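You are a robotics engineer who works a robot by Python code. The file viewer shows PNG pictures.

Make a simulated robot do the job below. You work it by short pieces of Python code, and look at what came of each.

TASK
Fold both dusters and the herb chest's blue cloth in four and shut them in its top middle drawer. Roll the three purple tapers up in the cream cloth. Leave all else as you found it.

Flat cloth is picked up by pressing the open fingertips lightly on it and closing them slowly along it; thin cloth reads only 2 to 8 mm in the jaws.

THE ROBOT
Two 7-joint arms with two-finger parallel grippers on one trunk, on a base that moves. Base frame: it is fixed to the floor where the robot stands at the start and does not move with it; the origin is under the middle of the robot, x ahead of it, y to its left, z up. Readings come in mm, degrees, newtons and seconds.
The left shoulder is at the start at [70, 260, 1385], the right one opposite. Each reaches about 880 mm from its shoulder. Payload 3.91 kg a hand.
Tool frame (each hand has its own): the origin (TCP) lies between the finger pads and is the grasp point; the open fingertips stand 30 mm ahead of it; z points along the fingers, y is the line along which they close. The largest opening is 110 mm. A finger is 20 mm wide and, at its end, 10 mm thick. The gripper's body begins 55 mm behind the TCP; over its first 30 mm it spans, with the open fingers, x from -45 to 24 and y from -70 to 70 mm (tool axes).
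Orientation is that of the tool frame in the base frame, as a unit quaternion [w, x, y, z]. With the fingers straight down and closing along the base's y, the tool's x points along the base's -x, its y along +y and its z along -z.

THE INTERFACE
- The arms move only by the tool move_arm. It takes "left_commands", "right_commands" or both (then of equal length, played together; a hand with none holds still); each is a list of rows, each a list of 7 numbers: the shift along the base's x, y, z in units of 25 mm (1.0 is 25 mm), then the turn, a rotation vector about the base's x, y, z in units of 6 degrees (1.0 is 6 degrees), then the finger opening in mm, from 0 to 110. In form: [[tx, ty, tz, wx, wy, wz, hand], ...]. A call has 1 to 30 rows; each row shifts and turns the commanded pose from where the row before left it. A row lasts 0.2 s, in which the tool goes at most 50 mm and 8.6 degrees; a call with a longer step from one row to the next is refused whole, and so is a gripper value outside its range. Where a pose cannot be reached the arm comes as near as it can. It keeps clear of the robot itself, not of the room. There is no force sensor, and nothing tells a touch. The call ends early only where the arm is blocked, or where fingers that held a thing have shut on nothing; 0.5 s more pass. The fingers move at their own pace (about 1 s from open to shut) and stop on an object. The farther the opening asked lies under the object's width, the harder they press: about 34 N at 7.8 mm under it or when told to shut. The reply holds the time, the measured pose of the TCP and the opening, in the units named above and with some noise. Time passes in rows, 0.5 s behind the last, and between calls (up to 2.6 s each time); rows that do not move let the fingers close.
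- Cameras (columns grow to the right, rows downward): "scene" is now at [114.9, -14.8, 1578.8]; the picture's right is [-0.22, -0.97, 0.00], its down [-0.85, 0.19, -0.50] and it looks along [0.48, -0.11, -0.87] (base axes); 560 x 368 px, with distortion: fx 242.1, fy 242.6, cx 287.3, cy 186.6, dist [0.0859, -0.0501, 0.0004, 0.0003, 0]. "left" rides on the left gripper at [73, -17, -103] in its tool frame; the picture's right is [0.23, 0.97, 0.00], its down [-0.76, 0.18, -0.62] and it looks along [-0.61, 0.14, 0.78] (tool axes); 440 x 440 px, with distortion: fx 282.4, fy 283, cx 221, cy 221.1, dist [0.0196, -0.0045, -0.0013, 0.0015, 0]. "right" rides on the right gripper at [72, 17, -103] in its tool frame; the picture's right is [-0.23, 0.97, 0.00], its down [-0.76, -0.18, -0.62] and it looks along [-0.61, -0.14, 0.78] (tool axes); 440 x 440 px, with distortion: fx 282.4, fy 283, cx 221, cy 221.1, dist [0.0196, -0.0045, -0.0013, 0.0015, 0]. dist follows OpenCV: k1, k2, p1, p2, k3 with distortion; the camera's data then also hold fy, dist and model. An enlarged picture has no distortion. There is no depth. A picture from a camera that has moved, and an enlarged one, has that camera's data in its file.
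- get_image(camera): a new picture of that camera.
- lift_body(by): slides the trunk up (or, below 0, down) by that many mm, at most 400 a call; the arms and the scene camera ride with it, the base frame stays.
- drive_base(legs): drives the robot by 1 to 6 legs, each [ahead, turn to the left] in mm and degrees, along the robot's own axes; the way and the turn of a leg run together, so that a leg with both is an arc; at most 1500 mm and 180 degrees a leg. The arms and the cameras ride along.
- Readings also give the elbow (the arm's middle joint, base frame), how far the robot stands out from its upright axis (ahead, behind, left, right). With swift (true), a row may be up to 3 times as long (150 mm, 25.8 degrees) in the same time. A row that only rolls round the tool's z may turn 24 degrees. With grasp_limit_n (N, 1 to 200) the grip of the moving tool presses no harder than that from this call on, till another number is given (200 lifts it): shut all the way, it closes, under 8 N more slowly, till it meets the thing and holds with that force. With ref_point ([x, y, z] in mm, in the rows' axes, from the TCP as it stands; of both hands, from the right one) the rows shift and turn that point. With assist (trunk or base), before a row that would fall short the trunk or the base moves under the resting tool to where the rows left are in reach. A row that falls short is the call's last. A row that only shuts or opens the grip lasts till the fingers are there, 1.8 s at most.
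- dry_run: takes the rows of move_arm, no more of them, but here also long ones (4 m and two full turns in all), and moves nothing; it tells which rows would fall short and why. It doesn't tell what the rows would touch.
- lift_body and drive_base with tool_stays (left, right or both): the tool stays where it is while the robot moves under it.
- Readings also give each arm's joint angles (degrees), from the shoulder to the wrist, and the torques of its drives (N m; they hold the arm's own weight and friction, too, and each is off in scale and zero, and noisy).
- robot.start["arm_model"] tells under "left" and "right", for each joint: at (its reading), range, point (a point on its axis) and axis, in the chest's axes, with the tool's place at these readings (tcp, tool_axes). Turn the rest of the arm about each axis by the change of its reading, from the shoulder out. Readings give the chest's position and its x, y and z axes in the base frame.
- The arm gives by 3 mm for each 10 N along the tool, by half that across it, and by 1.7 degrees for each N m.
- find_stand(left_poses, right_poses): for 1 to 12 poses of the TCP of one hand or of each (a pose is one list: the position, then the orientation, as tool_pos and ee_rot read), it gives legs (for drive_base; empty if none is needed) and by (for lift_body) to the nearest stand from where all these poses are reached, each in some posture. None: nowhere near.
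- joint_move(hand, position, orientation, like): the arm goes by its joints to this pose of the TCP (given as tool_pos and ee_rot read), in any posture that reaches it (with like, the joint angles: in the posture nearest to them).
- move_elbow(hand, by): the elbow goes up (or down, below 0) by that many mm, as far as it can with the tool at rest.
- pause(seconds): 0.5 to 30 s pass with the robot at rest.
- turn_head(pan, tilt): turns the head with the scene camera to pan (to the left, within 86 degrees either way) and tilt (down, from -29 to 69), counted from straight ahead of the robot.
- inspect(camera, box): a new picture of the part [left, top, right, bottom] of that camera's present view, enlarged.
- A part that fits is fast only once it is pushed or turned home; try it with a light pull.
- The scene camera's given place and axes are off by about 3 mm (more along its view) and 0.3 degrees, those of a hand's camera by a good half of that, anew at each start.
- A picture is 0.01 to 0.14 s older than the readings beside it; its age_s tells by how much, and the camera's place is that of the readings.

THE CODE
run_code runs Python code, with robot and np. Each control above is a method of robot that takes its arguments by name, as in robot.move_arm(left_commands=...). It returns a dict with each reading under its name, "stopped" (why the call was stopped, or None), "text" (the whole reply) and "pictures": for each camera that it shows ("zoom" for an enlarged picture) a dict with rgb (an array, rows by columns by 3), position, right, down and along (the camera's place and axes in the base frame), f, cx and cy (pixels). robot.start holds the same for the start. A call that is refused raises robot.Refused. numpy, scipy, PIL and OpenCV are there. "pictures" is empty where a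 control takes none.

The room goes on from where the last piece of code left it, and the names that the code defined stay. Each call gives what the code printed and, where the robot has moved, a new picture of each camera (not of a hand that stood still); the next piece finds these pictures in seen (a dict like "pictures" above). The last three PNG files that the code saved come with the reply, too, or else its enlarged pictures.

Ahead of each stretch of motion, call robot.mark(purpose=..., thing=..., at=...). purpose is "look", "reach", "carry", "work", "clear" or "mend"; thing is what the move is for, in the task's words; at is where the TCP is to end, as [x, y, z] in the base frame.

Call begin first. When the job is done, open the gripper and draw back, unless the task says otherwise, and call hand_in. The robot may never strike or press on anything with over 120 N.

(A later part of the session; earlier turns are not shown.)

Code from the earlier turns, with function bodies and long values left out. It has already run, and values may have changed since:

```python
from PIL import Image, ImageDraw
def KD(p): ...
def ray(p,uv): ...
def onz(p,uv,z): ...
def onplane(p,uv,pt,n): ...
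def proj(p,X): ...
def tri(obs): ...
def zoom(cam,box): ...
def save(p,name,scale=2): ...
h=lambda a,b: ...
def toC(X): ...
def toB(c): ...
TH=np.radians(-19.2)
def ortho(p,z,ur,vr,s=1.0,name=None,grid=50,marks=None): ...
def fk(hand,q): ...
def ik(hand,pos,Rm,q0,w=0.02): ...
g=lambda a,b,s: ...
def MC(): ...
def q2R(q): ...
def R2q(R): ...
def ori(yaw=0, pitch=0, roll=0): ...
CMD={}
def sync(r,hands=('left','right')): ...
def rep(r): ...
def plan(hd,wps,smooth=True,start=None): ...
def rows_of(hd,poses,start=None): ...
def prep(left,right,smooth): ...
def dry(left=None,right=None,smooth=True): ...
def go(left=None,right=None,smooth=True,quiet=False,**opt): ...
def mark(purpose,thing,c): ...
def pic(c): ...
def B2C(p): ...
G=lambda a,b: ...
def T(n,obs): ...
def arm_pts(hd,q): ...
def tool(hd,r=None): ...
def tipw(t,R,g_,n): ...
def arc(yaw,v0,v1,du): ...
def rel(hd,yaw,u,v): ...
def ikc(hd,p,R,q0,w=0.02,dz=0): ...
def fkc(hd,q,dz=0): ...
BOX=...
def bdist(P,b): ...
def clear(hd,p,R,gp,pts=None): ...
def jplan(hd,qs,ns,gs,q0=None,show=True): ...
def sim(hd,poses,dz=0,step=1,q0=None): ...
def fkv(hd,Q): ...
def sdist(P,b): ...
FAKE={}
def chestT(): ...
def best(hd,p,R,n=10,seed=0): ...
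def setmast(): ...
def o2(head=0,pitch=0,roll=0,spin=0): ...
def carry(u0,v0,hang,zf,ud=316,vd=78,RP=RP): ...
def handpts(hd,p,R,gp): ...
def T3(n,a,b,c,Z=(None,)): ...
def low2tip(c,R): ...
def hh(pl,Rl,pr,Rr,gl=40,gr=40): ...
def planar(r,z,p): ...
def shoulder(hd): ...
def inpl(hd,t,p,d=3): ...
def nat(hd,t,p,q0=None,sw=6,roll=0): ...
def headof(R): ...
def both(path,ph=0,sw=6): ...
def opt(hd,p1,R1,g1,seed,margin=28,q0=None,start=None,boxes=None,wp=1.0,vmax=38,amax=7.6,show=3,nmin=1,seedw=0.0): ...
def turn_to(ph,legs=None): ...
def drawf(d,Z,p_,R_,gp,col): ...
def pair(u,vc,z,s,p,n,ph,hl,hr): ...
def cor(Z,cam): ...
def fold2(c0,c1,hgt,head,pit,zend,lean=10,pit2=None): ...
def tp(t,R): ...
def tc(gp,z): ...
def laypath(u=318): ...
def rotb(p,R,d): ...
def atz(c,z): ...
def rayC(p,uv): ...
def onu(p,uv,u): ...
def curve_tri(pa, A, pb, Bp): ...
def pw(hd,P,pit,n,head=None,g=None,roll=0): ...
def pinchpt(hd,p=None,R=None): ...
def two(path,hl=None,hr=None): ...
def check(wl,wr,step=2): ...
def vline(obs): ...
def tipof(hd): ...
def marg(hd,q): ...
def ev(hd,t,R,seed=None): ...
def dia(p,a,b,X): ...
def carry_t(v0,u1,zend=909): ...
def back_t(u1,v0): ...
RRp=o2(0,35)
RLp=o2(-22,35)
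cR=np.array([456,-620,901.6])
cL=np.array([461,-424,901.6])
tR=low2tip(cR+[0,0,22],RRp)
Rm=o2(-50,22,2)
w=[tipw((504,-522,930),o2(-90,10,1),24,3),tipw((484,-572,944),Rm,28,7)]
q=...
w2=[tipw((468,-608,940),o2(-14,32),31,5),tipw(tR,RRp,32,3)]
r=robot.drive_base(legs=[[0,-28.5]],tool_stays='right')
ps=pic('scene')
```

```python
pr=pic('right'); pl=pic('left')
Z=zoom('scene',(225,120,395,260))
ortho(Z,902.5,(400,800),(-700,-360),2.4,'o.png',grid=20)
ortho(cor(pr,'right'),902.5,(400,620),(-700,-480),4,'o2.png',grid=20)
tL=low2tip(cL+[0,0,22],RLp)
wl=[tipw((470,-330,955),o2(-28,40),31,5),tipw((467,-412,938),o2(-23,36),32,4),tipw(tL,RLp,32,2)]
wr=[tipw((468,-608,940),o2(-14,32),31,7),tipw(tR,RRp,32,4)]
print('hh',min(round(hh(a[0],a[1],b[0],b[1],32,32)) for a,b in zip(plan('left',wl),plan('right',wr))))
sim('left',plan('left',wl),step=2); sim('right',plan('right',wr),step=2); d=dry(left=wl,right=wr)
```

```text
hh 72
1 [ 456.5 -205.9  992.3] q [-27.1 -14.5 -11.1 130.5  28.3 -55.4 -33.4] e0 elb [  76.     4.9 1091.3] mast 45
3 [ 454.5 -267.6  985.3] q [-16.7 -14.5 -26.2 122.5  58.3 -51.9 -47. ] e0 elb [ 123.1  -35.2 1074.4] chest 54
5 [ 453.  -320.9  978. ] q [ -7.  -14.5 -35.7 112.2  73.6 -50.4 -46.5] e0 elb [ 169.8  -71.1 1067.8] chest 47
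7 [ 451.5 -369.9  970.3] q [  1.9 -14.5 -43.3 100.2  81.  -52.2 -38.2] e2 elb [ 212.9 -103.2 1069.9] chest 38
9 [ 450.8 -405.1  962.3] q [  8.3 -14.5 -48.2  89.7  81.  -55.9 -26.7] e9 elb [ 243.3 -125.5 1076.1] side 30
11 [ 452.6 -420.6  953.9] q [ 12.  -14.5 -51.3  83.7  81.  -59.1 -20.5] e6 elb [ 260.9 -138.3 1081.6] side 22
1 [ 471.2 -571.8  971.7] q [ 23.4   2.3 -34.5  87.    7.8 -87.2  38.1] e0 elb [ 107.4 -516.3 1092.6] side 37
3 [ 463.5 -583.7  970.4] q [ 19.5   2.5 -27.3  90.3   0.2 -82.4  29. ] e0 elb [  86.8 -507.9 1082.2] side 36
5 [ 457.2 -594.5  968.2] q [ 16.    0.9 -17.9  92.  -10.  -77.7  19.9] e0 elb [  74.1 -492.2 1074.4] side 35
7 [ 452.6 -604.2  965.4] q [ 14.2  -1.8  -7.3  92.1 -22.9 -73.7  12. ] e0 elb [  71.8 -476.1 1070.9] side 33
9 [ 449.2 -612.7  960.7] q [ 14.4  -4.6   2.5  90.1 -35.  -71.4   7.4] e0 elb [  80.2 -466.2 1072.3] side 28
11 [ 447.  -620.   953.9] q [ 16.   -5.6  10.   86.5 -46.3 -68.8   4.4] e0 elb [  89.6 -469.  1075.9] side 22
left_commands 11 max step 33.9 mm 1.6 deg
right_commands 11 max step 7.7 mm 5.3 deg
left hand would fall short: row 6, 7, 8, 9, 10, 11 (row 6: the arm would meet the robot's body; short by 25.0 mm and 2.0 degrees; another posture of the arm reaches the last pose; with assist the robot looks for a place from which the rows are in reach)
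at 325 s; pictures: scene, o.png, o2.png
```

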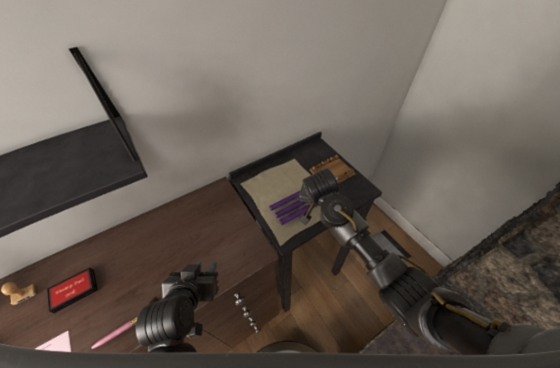

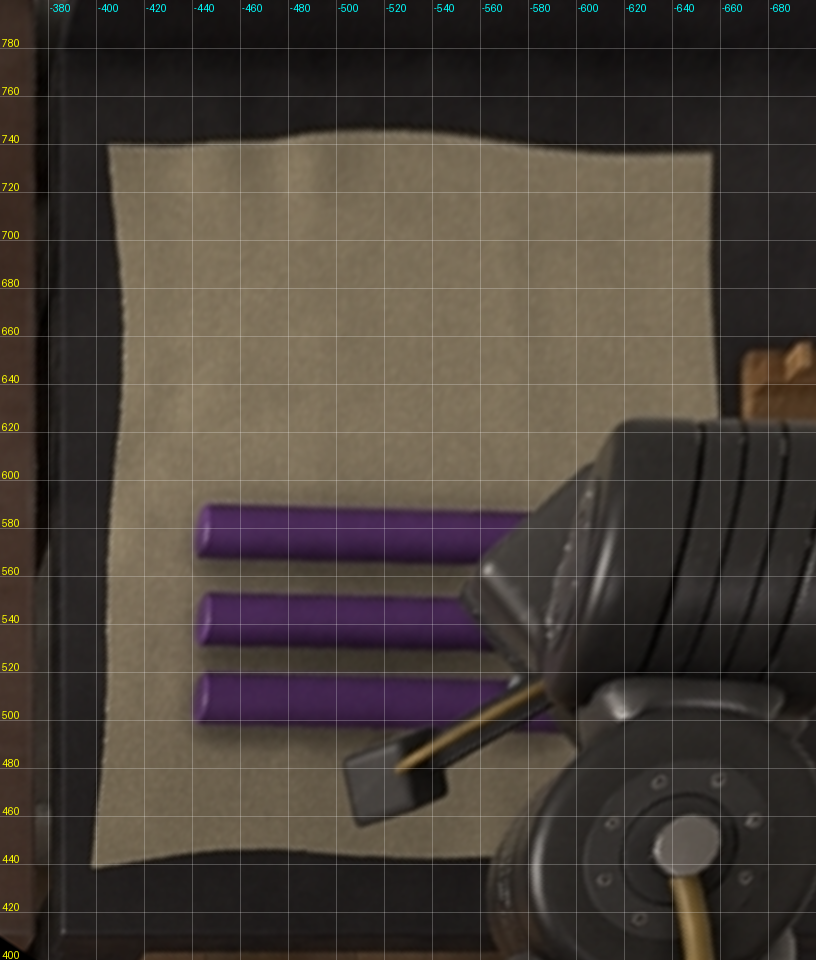

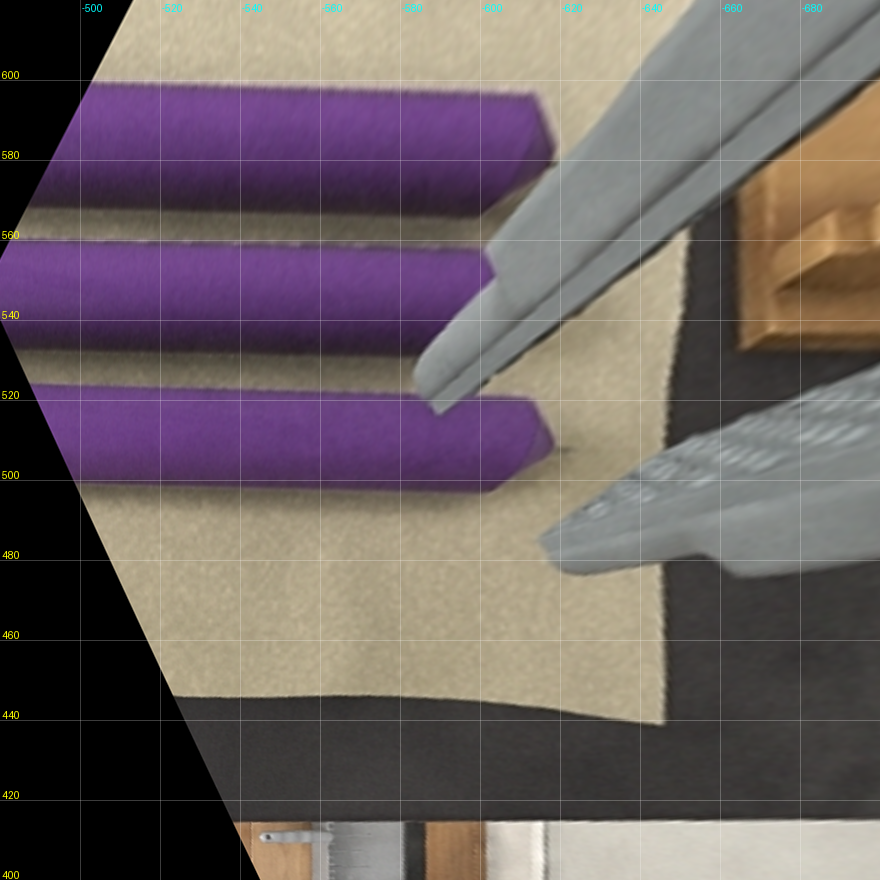

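```python
cR=np.array([458,-619,901.6]); cL=np.array([462,-424,901.6]); tR=low2tip(cR+[0,0,22],RRp)
for hl,pt in ((-30,35),(-40,35),(-50,35),(-30,28),(-40,28)):
    R_=o2(hl,pt); t_=low2tip(cL+[0,0,22],R_)
    wl=[tipw((472,-330,955),o2(hl-10,pt+2),31,6),tipw((469,-412,938),o2(hl-3,pt),32,4),tipw(t_,R_,32,2)]
    print('##',hl,pt); sim('left',plan('left',wl),step=4); d=dry(left=wl)
```

```text
## -30 35
1 [ 457.8 -198.2  993.5] q [-27.6 -11.9  -9.2 131.5  22.2 -57.8 -28.3] e0 elb [  81.3   22.2 1088.7] mast 60
5 [ 458.2 -295.6  982.3] q [-11.4 -14.5 -26.2 119.4  60.8 -60.5 -54.4] e0 elb [ 151.   -53.6 1068.7] chest 51
9 [ 455.3 -387.2  966.9] q [  3.1 -14.5 -40.4  99.5  74.3 -58.9 -42. ] e0 elb [ 220.7 -107.1 1070.5] side 35
12 [ 454.2 -419.5  953.9] q [  8.9 -14.5 -46.7  88.7  75.  -59.1 -28.2] e0 elb [ 247.5 -127.5 1076.9] side 22
left_commands 12 max step 26.1 mm 1.8 deg
left hand would fall short: row 10 (row 10: the arm would meet the robot's body; short by 6.0 mm and 1.0 degrees; another posture of the arm reaches the last pose; with assist the robot looks for a place from which the rows are in reach)
## -40 35
1 [ 458.7 -197.7  993.5] q [-27.5  -9.1  -9.7 131.6  19.7 -58.7 -24.6] e0 elb [  90.7   37.7 1085.1] chest 63
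5 [ 460.4 -293.6  982.3] q [-13.8 -14.5 -19.1 121.1  41.9 -66.6 -49.3] e0 elb [ 141.3  -43.1 1069.6] chest 50
9 [ 457.5 -384.5  966.9] q [ -0.4 -14.5 -33.7 103.6  60.4 -62.9 -45.6] e0 elb [ 205.4  -93.6 1067.7] side 35
12 [ 455.1 -418.2  953.9] q [  4.6 -14.5 -39.6  93.9  62.2 -60.4 -33.9] e0 elb [ 228.9 -112.  1071.7] side 22
left_commands 12 max step 25.6 mm 3.1 deg
every row is in reach
## -50 35
1 [ 459.4 -197.2  993.5] q [-27.3  -6.1 -10.2 131.7  17.  -59.5 -20.6] e0 elb [ 101.3   54.  1082. ] chest 63
5 [ 462.9 -292.   982.3] q [-14.7  -9.5  -9.9 121.9   1.  -71.8 -19.8] e0 elb [ 156.    -8.7 1062. ] chest 50
9 [ 460.  -382.3  966.9] q [  2.   -0.6 -37.9 107.1  30.9 -72.4 -15.7] e0 elb [ 265.8  -27.8 1052.8] side 35
12 [ 456.2 -417.1  953.9] q [  7.5  -2.7 -45.7  98.3  41.3 -69.7 -13.1] e0 elb [ 284.3  -59.9 1059. ] side 22
left_commands 12 max step 25.2 mm 4.7 deg
every row is in reach
## -30 28
1 [ 458.7 -198.7  994. ] q [-26.8 -13.7  -8.5 131.7  23.9 -59.6 -31.8] e0 elb [  80.2    9.4 1089.1] mast 51
5 [ 460.5 -297.4  984. ] q [ -4.6 -14.5 -28.5 117.1  81.  -65.  -69.3] e6 elb [ 185.7  -77.8 1066.3] chest 51
9 [ 457.7 -388.9  969. ] q [  7.9 -14.5 -40.2  95.6  81.  -66.5 -46.3] e12 elb [ 245.5 -123.2 1075.3] chest 36
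12 [ 457.4 -421.4  954.8] q [ 14.  -14.5 -47.2  84.9  81.  -68.7 -31.5] e4 elb [ 273.2 -144.7 1085.2] side 22
left_commands 12 max step 26.6 mm 2.8 deg
left hand would fall short: row 4, 5, 6, 8, 9, 10, 11 (row 4: the arm would meet the robot's body; short by 21.0 mm and 2.0 degrees; another posture of the arm reaches the last pose; with assist the robot looks for a place from which the rows are in reach)
## -40 28
1 [ 459.2 -198.3  994. ] q [-26.8 -11.1  -9.  131.8  21.5 -60.5 -28.4] e0 elb [  88.3   24.5 1085.4] chest 63
5 [ 462.3 -295.8  984. ] q [ -4.  -14.5 -25.6 118.3  81.  -70.9 -79.2] e2 elb [ 190.4  -79.2 1065.9] chest 51
9 [ 459.5 -386.6  969. ] q [  7.5 -14.5 -37.5  98.7  81.  -70.8 -58.6] e2 elb [ 245.1 -121.7 1074.7] side 36
12 [ 458.  -420.6  954.8] q [ 11.1 -14.5 -42.4  89.5  74.1 -69.8 -40.1] e0 elb [ 261.1 -134.6 1080.1] side 22
left_commands 12 max step 26.2 mm 3.8 deg
left hand would fall short: row 5, 6, 7, 8, 9, 10 (row 5: the arm would meet the robot's body; short by 12.0 mm and 2.0 degrees; another posture of the arm reaches the last pose; with assist the robot looks for a place from which the rows are in reach)
at 325 s; pictures: scene
```

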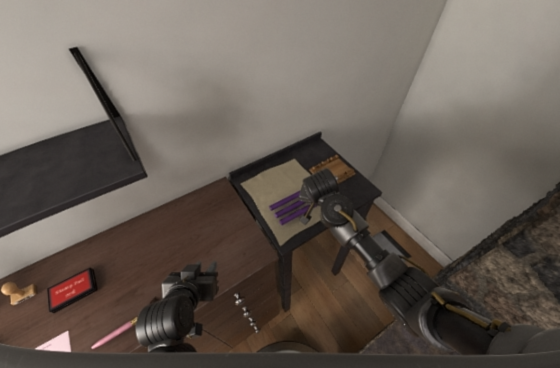

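```python
RLp=o2(-35,35); cL=np.array([463,-424,901.6]); tL=low2tip(cL+[0,0,22],RLp)
PL=opt('left',tp(tL,RLp),RLp,32,[25,10,-72,95,22,-78,48],margin=20,seedw=1.0,show=2,nmin=11)
qL=opt.q
d=dry(left=PL)
def lw(c,R,g,n): return tipw(low2tip(c,R),R,g,n)
def flap(hd):
    if hd=='left': v=-438;H=[(-35,35),(-35,33),(-35,30),(-35,27),(-34,23),(-33,19),(-32,15)];du=2
    else: v=-602;H=[(0,35),(0,33),(0,31),(0,29),(-1,27),(-2,24),(-3,22)];du=-2
    U=[(467,919,3),(480,932,3),(498,938,3),(525,937,4),(552,935,4),(576,933,4),(592,930,3)]
    return [lw((u+du,v,z),o2(*hp),0,n) for (u,z,n),hp in zip(U,H)]
full=PL+plan('left',[lw(cL,RLp,32,2),lw(cL+[0,-13,0],RLp,0,1)]+flap('left'),start=PL[-1])
sim('left',full[len(PL):],q0=qL,step=4); d=dry(left=full)
```

```text
opt left rows 11 len 252 straight 250 turn 25 q end [ 29.3  10.9 -77.4  96.7  26.6 -83.3  49.8] end err 0.0
1 [ 460.2 -194.2  989.9] q [-27.5  -3.9 -10.3 131.2  15.1 -58.6 -13. ] e0 elb [ 107.    67.  1081.5] chest 58
3 [ 464.1 -238.5  979.5] q [-21.5  -4.5 -12.  126.3  11.4 -63.4  -7.9] e0 elb [ 135.8   42.3 1068.3] chest 46
5 [ 466.  -283.4  970.8] q [-15.3  -7.2 -16.5 120.6  19.7 -67.  -13.7] e0 elb [ 157.8    3.8 1061.1] chest 36
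7 [ 465.5 -328.5  963.7] q [ -7.1  -6.7 -27.6 113.3  40.3 -68.5 -22.3] e0 elb [ 199.3  -26.  1055.3] chest 28
9 [ 462.2 -373.8  958. ] q [  1.   -8.9 -37.2 103.6  58.6 -66.6 -29.3] e0 elb [ 230.9  -69.5 1059.5] chest 23
11 [ 455.6 -418.8  953.9] q [  6.6 -14.5 -42.9  91.5  68.6 -59.4 -31.3] e0 elb [ 237.7 -119.4 1073.9] side 22
left_commands 11 max step 22.9 mm 3.4 deg
every row is in reach
1 [ 455.6 -418.8  938.3] q [  5.4 -14.3 -41.3  89.6  62.7 -57.6 -26.6] e0 elb [ 232.7 -113.5 1072. ] side 6
5 [ 458.8 -432.6  942.6] q [  7.8 -14.5 -42.8  87.2  63.  -58.7 -24.5] e0 elb [ 243.9 -123.5 1075.4] side 10
9 [ 475.5 -433.4  962.6] q [ 12.  -14.5 -42.9  87.7  69.8 -64.5 -30.6] e0 elb [ 265.5 -137.6 1081.6] side 30
13 [ 501.7 -434.6  968.9] q [ 16.8 -14.4 -40.1  84.6  71.4 -70.6 -33.5] e0 elb [ 291.2 -152.7 1090.8] side 36
17 [ 530.4 -435.6  967.9] q [ 20.4 -14.5 -35.3  80.3  67.3 -74.2 -32.7] e0 elb [ 310.8 -163.9 1099.6] side 35
21 [ 558.6 -436.9  966.1] q [ 24.7 -14.5 -31.   74.4  62.5 -77.7 -30. ] e0 elb [ 333.2 -176.4 1111.8] side 33
25 [ 583.8 -438.2  963.8] q [ 29.  -14.5 -26.7  67.9  56.3 -80.7 -25.9] e0 elb [ 354.9 -188.3 1126. ] side 30
27 [ 595.6 -439.   961.6] q [ 31.4 -14.5 -24.4  64.   52.  -82.1 -22.7] e0 elb [ 366.4 -194.6 1134.6] side 28
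left_commands 38 max step 22.9 mm 3.4 deg
every row is in reach
at 325 s; pictures: scene
```

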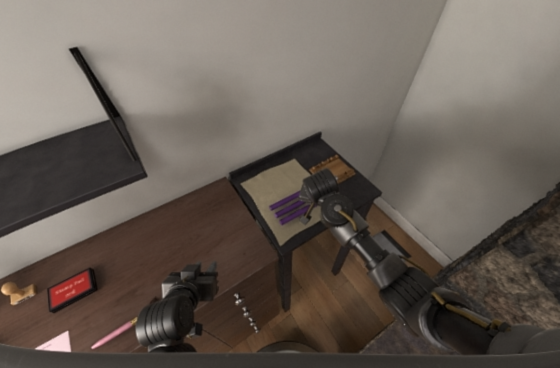

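```python
wr=plan('right',[tipw((469,-607,940),o2(-14,32),31,7),tipw(tR,RRp,32,4)])
print('hh',min(round(hh(a[0],a[1],b[0],b[1],32,32)) for a,b in zip(PL,wr)))
d=dry(left=PL,right=wr)
assert 'every' in d['text']
r=go(left=PL,right=wr,grasp_limit_n=200)
pr=pic('right'); pl=pic('left')
ortho(cor(pl,'left'),902.5,(420,560),(-520,-370),5,'o1.png',grid=10,marks=[cL])
ortho(cor(pr,'right'),902.5,(420,560),(-690,-540),5,'o2.png',grid=10,marks=[cR])
```

```text
hh 83
left_commands 11 max step 22.9 mm 3.4 deg
right_commands 11 max step 7.5 mm 5.3 deg
every row is in reach
t 328.5 stopped None base [-10.0, -175.1, -52.4] chest z 1430.1
left [ 455.4 -418.8  954. ] err [-0.2 -0.   0.1] rot err 0.4 gap 30.4 elbow [ 375.2  -80.1 1085. ]
    q [23.3, 3.5, -73.9, 92.4, 64.0, -78.6, 8.4] tau [11.08, -5.88, 3.16, 6.66, 0.0, 0.41, -0.08]
right [ 449.2 -619.5  954. ] err [ 0.2 -0.5  0.1] rot err 0.3 gap 30.1 elbow [  94.7 -460.5 1077. ]
    q [16.0, -7.3, 11.6, 86.4, -44.5, -69.7, 0.7] tau [14.52, -2.74, -1.4, 6.98, -0.11, 0.62, 0.02]
at 329 s; pictures: scene, right, left, o1.png, o2.png
```

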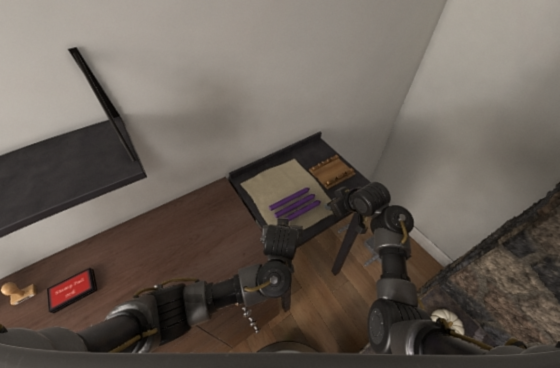

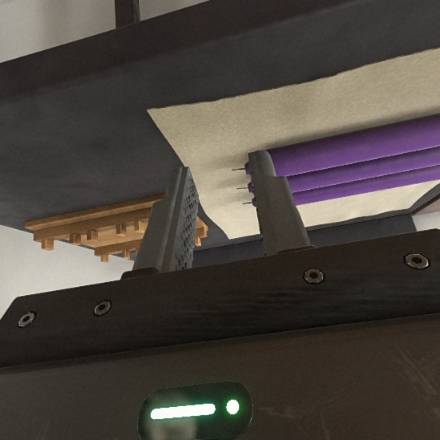

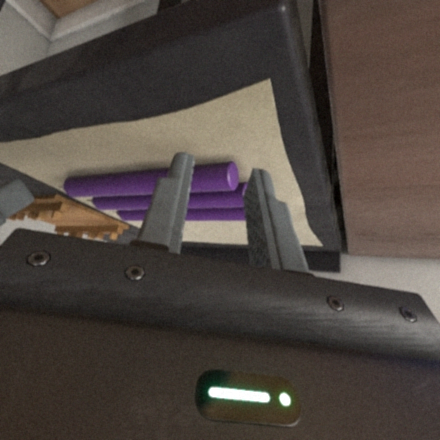

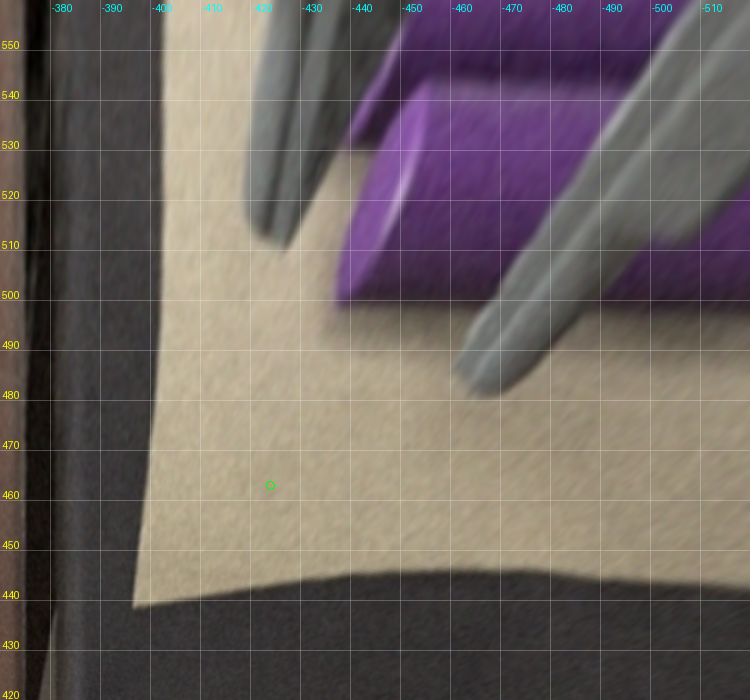

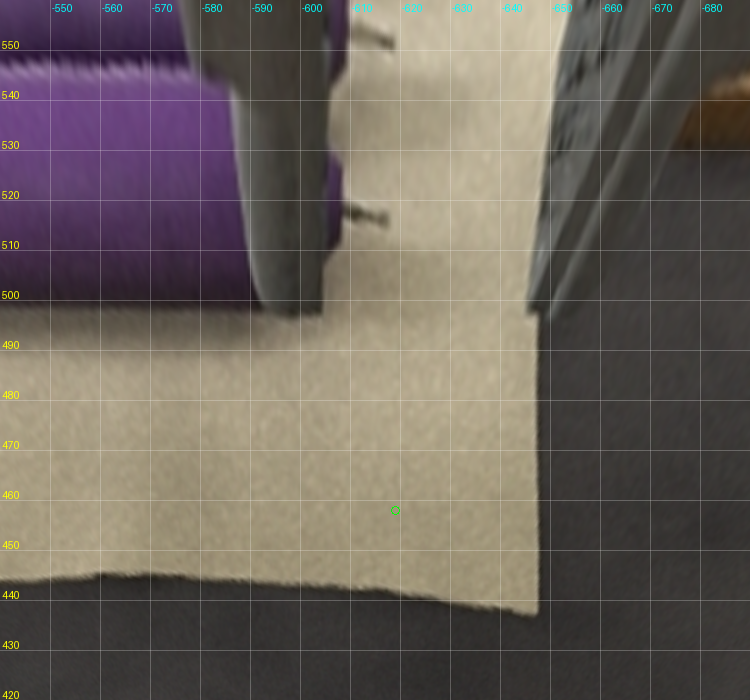

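```python
cL=np.array([462.5,-423.5,899.2]); cR=np.array([457,-620,899.2])
r=go(left=[lw(cL+[0,0,5],RLp,30.4,2),lw(cL,RLp,30.4,2)],right=[lw(cR+[0,0,5],RRp,30.1,2),lw(cR,RRp,30.1,2)])
pr=pic('right'); pl=pic('left')
Image.fromarray(np.concatenate([pl['rgb'][::-1,::-1],pr['rgb'][::-1,::-1]],1)).resize((1584,792),Image.LANCZOS).save('lr.png')
```

```text
t 329.6 stopped None base [-10.0, -175.1, -52.4] chest z 1430.3
left [ 455.2 -418.1  931.1] err [0.1 0.3 1.6] rot err 0.4 gap 30.4 elbow [ 348.8  -71.2 1074. ]
    q [18.3, 2.2, -67.1, 89.5, 55.6, -72.5, 10.2] tau [9.07, -6.67, 1.96, 5.7, 0.01, 0.21, -0.01]
right [ 448.1 -619.7  931.5] err [0.1 0.3 2. ] rot err 0.1 gap 30.1 elbow [  83.7 -468.5 1074. ]
    q [15.1, -5.0, 8.2, 83.0, -39.8, -65.0, -1.0] tau [12.64, -1.46, -1.27, 5.26, -0.05, 0.24, -0.04]
at 330 s; pictures: scene, right, left, lr.png
```

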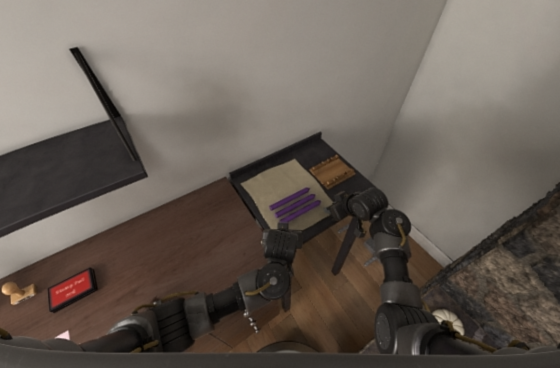

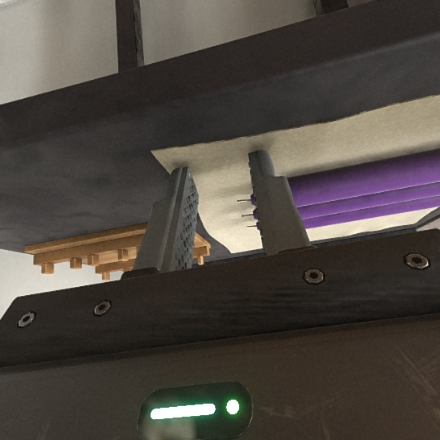

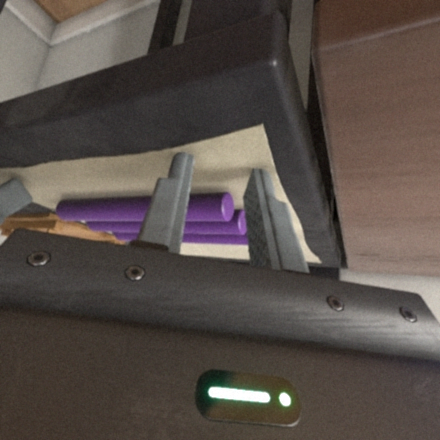

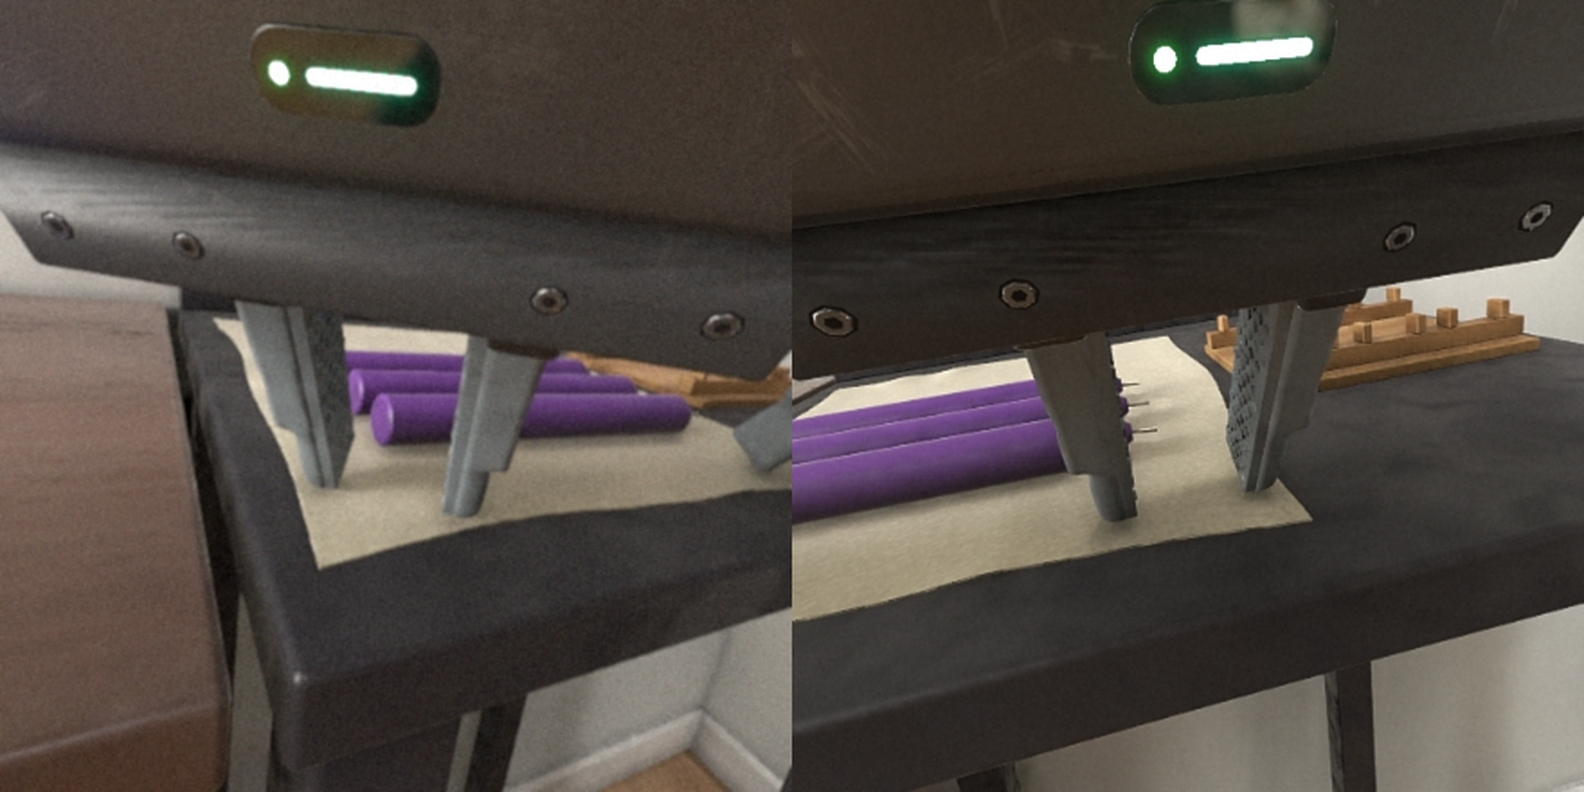

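```python
def lr(name='lr.png'):
    pr=pic('right'); pl=pic('left')
    Image.fromarray(np.concatenate([pl['rgb'][::-1,::-1],pr['rgb'][::-1,::-1]],1)).resize((1584,792),Image.LANCZOS).save(name); return pl,pr
r=go(left=[lw(cL+[0,-12,-0.4],RLp,0,6),lw(cL+[0,-12,-0.4],RLp,0,1)],right=[lw(cR+[0,14,-0.2],RRp,0,6),lw(cR+[0,14,-0.2],RRp,0,1)],smooth=False,grasp_limit_n=200)
pl,pr=lr()
Z=zoom('scene',(245,160,365,250)); save(Z,'z.png',1.6)
```

```text
t 331.4 stopped None base [-10.0, -175.1, -52.4] chest z 1430.1
left [ 454.5 -429.6  931.1] err [-0.6  0.7  2. ] rot err 0.3 gap 1.6 elbow [ 343.3  -82.7 1075. ]
    q [18.6, 0.3, -66.0, 87.2, 54.4, -72.1, 10.9] tau [9.18, -6.91, 1.16, 5.34, -0.08, -0.01, -0.06]
right [ 447.6 -605.5  931.3] err [-0.4  0.5  2. ] rot err 0.3 gap 1.6 elbow [  77.9 -461.  1071. ]
    q [13.6, -5.3, 5.9, 84.9, -37.6, -65.1, -0.8] tau [11.86, -2.69, -1.6, 4.93, -0.24, 0.12, 0.01]
at 331 s; pictures: scene, right, left, lr.png, z.png
```

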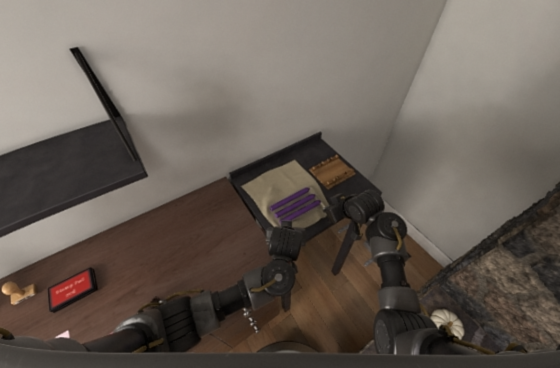

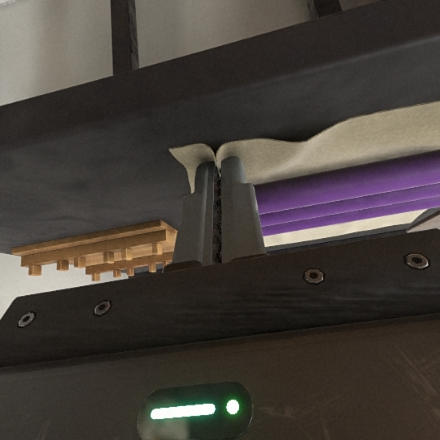

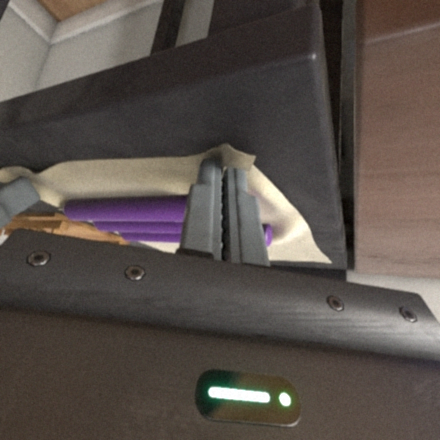

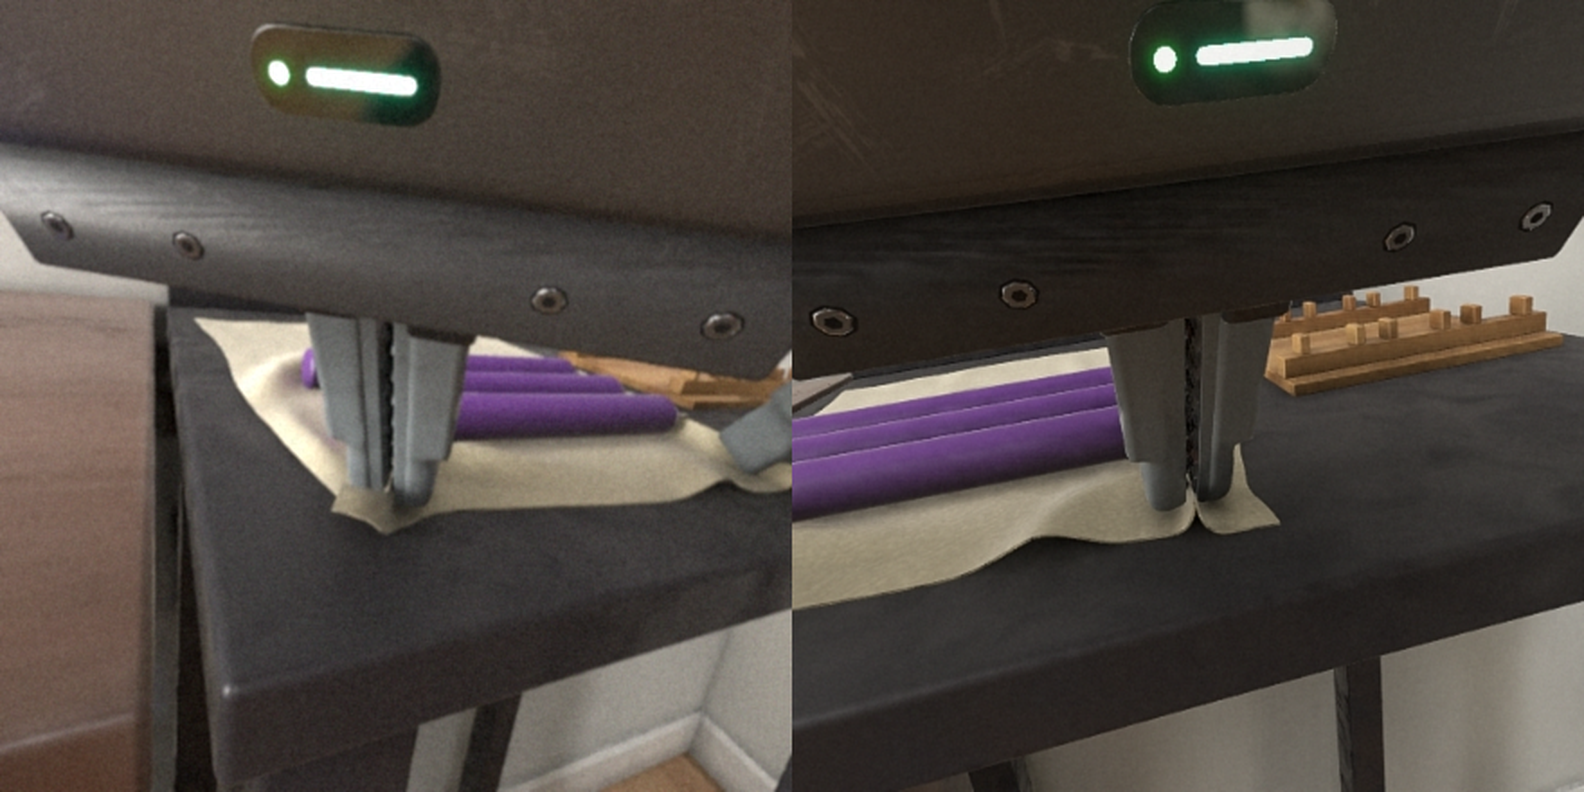

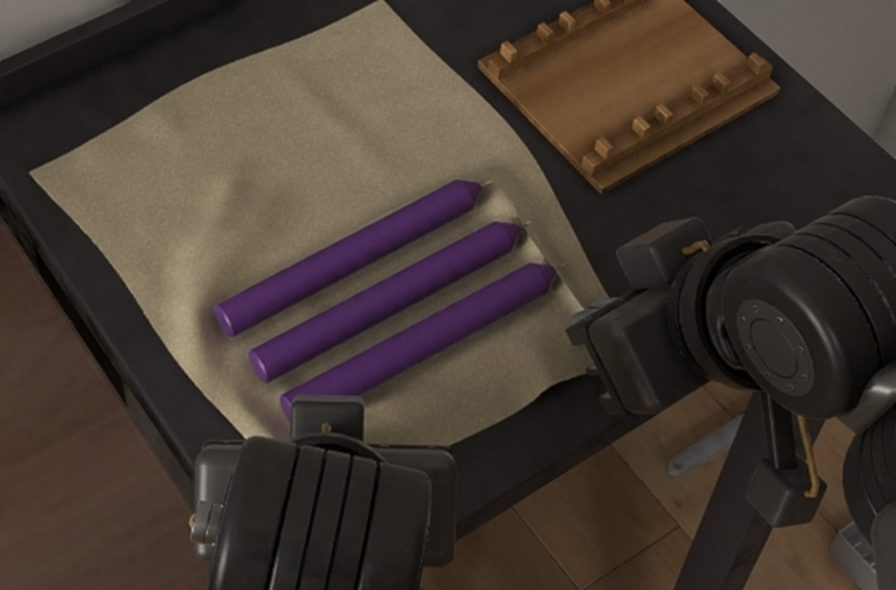

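```python
def flap(hd):
    if hd=='left': v=-435;H=[(-35,35),(-35,33),(-35,30),(-35,27),(-34,23),(-33,19),(-32,15)];du=2
    else: v=-606.5;H=[(0,35),(0,33),(0,31),(0,29),(-1,27),(-2,24),(-3,22)];du=-2.5
    U=[(466,919,3),(479,933,3),(498,939,3),(525,938,5),(552,936,4),(576,934,4),(592,931,3)]
    return [lw((u+du,v-0.02*(u-460),z),o2(*hp),0,n) for (u,z,n),hp in zip(U,H)]
FL_=plan('left',flap('left')); FR_=plan('right',flap('right'))
print('hh',min(round(hh(a[0],a[1],b[0],b[1],2,2)) for a,b in zip(FL_,FR_)))
d=dry(left=FL_,right=FR_)
assert 'every' in d['text']
mark('work','near edge of the cream cloth, over the tapers',FR_[-1][0])
r=go(left=FL_[:14],right=FR_[:14])
pl,pr=lr()
Z=zoom('scene',(245,160,365,250)); save(Z,'z.png',1.6)
```

```text
hh 42
left_commands 25 max step 7.6 mm 1.4 deg
right_commands 25 max step 7.5 mm 0.8 deg
every row is in reach
t 334.6 stopped None base [-10.0, -175.1, -52.4] chest z 1430.1
left [ 522.8 -433.3  969.2] err [-0.4  0.3 -0.1] rot err 0.3 gap 1.6 elbow [ 356.9 -109.7 1088. ]
    q [21.7, -2.8, -47.8, 86.9, 45.1, -82.4, 1.2] tau [13.04, -7.67, 1.66, 7.05, -0.13, 0.44, -0.08]
right [ 517.1 -607.9  969.2] err [ 0.4 -0.1  0.1] rot err 0.2 gap 1.6 elbow [ 146.7 -494.2 1107. ]
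    q [26.3, -6.3, -1.0, 74.2, -32.5, -73.0, 2.4] tau [18.42, -3.01, -0.58, 6.79, 0.06, 0.68, -0.04]
at 335 s; pictures: scene, right, left, lr.png, z.png
```

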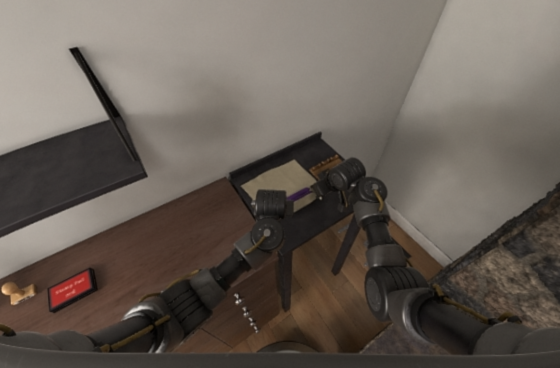

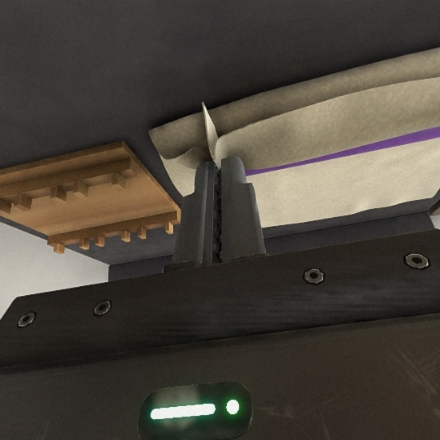

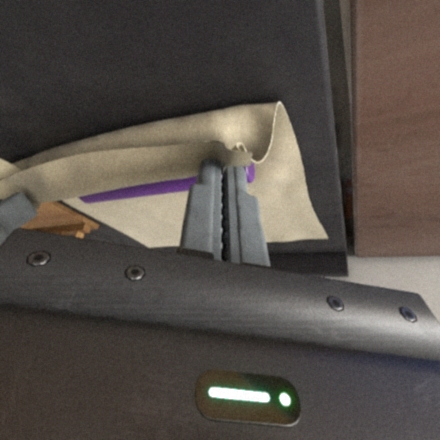

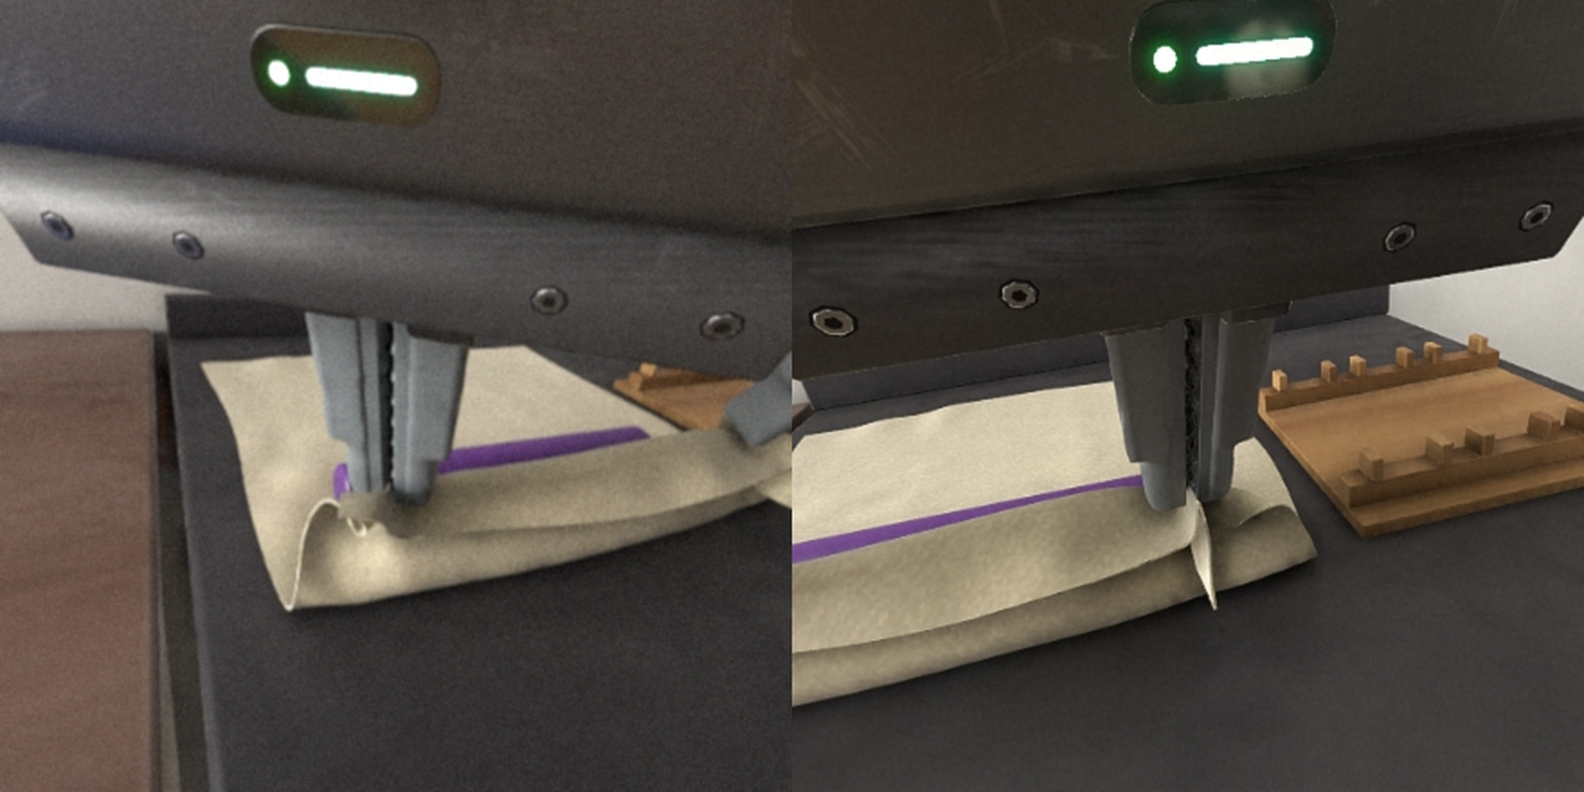

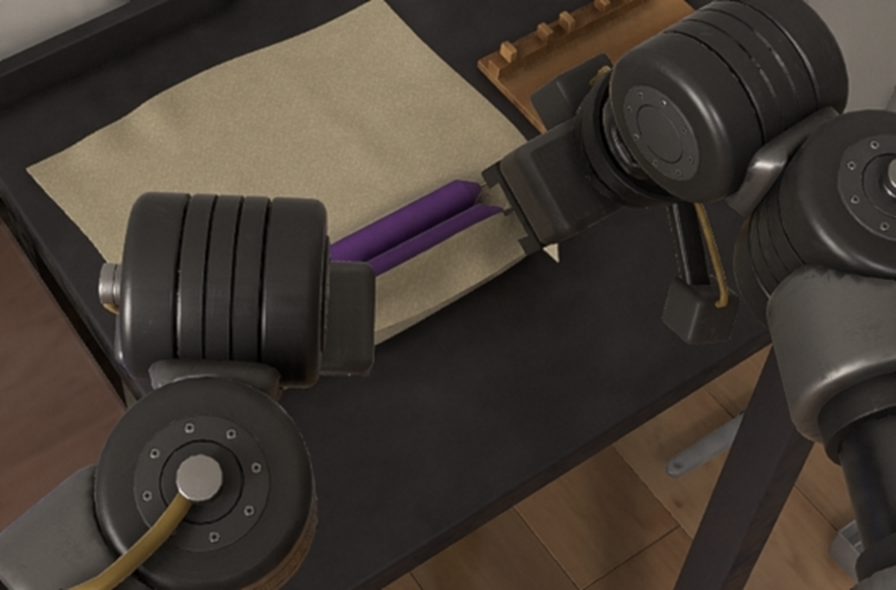

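```python
ortho(Z,913,(460,680),(-680,-380),3,'o.png',grid=20)
ortho(cor(pr,'right'),915,(460,680),(-680,-440),3.5,'o2.png',grid=20)
ortho(cor(pl,'left'),915,(460,680),(-640,-380),3.5,'o1.png',grid=20)
```

```text
at 335 s; pictures: o.png, o2.png, o1.png
```

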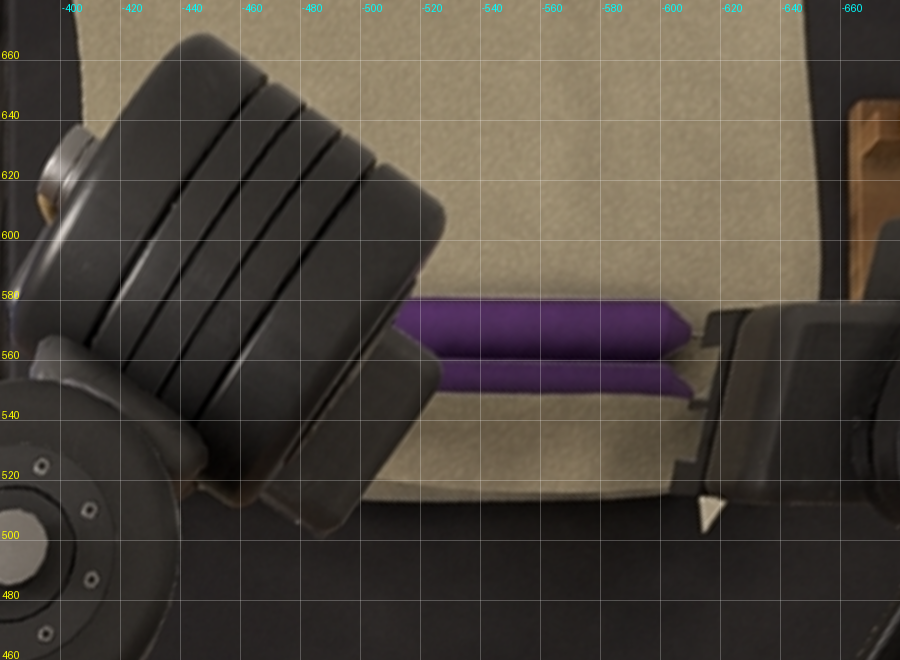

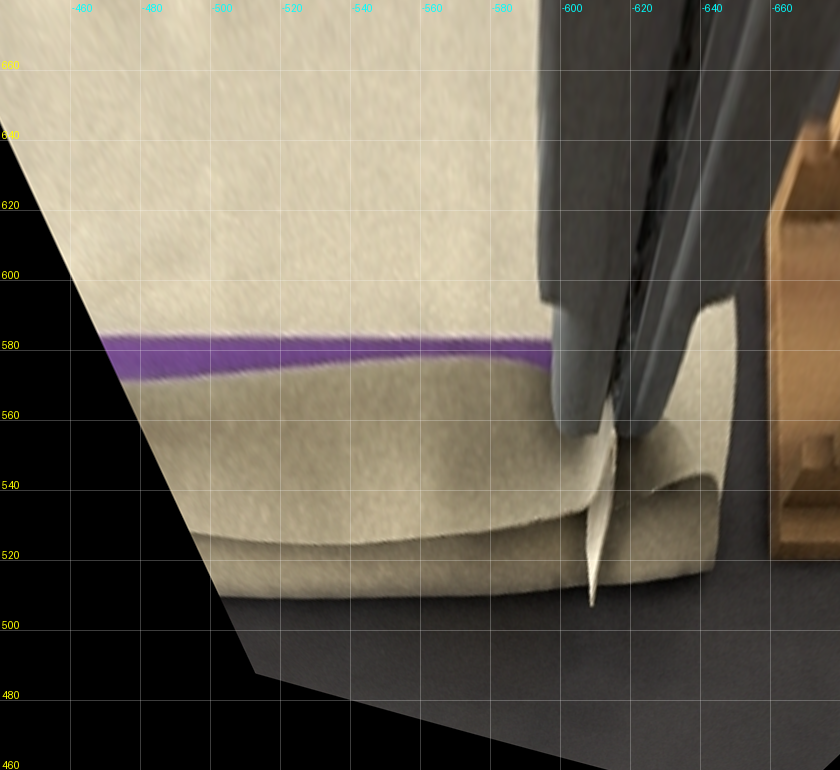

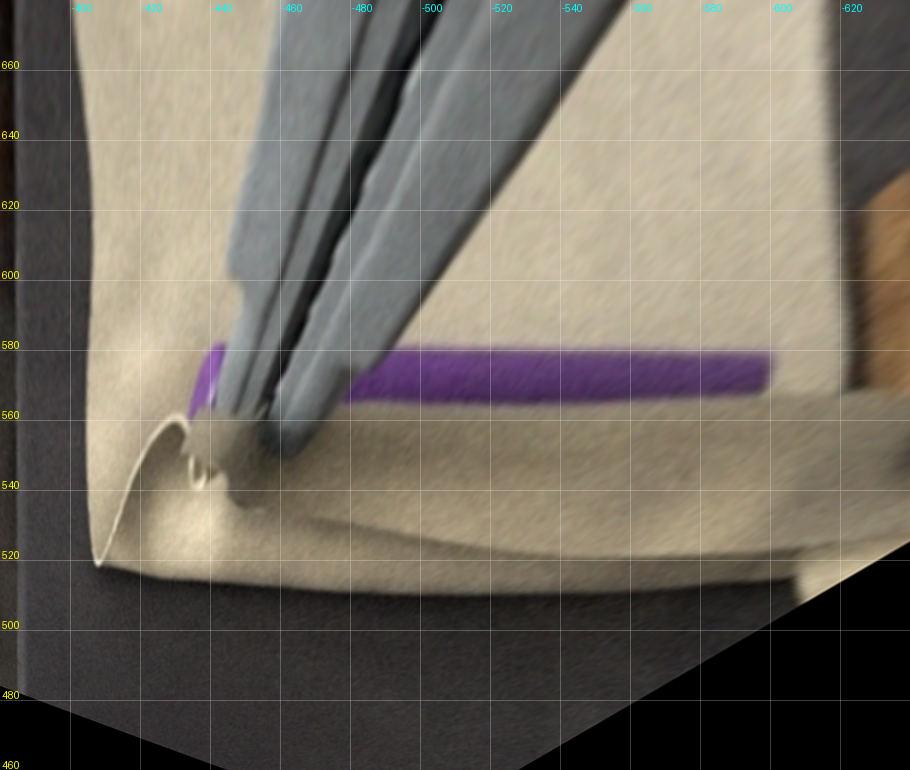

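```python
wl=[lw((547,-437,937),o2(-33,20),0,4),lw((564,-437.5,934),o2(-32,11),0,4)]
wr=[lw((543,-608.5,937),o2(-2,23),0,4),lw((560,-609,934),o2(-3,15),0,4)]
print('hh',min(round(hh(a[0],a[1],b[0],b[1],2,2)) for a,b in zip(plan('left',wl),plan('right',wr))))
sim('left',plan('left',wl),step=4); sim('right',plan('right',wr),step=4)
d=dry(left=wl,right=wr)
```

```text
hh 36
1 [ 529.1 -434.3  969.2] q [ 22.5  -3.8 -45.7  85.2  44.2 -83.9   0.6] e0 elb [ 358.5 -117.6 1091.1] side 36
5 [ 551.8 -437.3  968.2] q [ 26.   -7.4 -37.7  77.8  40.6 -88.6  -1.7] e0 elb [ 365.2 -146.6 1106. ] side 35
8 [ 567.5 -439.7  965.4] q [ 29.8 -10.3 -31.2  69.9  37.6 -91.7  -3.6] e0 elb [ 374.2 -171.4 1122.9] side 32
1 [ 522.9 -607.9  969. ] q [ 27.8  -6.3  -2.2  72.1 -31.1 -73.6   2.9] e0 elb [ 154.  -498.1 1112.1] side 36
5 [ 546.1 -608.6  968.1] q [ 34.7  -6.7  -6.8  61.6 -26.  -76.    4.4] e0 elb [ 187.1 -513.8 1139.2] side 35
8 [ 561.9 -609.1  965.6] q [ 41.5  -7.8  -9.4  49.9 -22.5 -76.7   4.5] e0 elb [ 218.1 -524.1 1169.9] side 32
left_commands 8 max step 6.0 mm 2.3 deg
right_commands 8 max step 6.2 mm 2.0 deg
every row is in reach
at 335 s; pictures: scene
```

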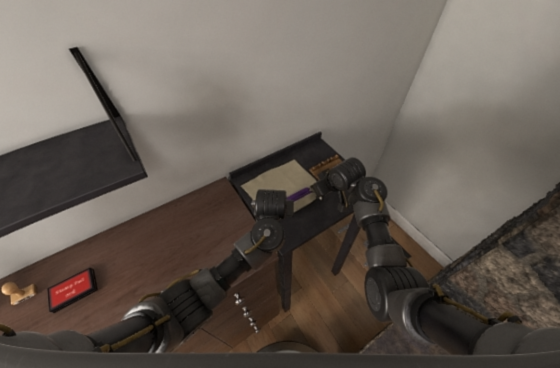

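```python
mark('work','near edge of the cream cloth, over the tapers',wr[-1][0])
r=go(left=wl,right=wr)
pl,pr=lr()
Z=zoom('scene',(245,160,365,250)); save(Z,'z.png',1.6)
ortho(cor(pr,'right'),915,(480,680),(-680,-440),3.5,'o2.png',grid=20)
```

```text
t 337.5 stopped None base [-10.0, -175.1, -52.4] chest z 1430.1
left [ 568.2 -439.9  964.8] err [ 0.7 -0.2 -0.6] rot err 0.2 gap 1.6 elbow [ 374.2 -171.5 1123. ]
    q [29.8, -10.3, -31.1, 69.8, 37.2, -91.5, -3.2] tau [17.27, -7.95, 0.49, 7.07, -0.16, 0.19, -0.06]
right [ 562.  -608.8  966. ] err [0.1 0.3 0.4] rot err 0.2 gap 1.6 elbow [ 217.3 -523.7 1169. ]
    q [41.4, -7.8, -9.7, 50.2, -22.4, -76.8, 4.5] tau [21.82, -3.76, -0.05, 7.1, -0.01, 0.35, -0.01]
at 338 s; pictures: scene, right, left, lr.png, z.png, o2.png
```

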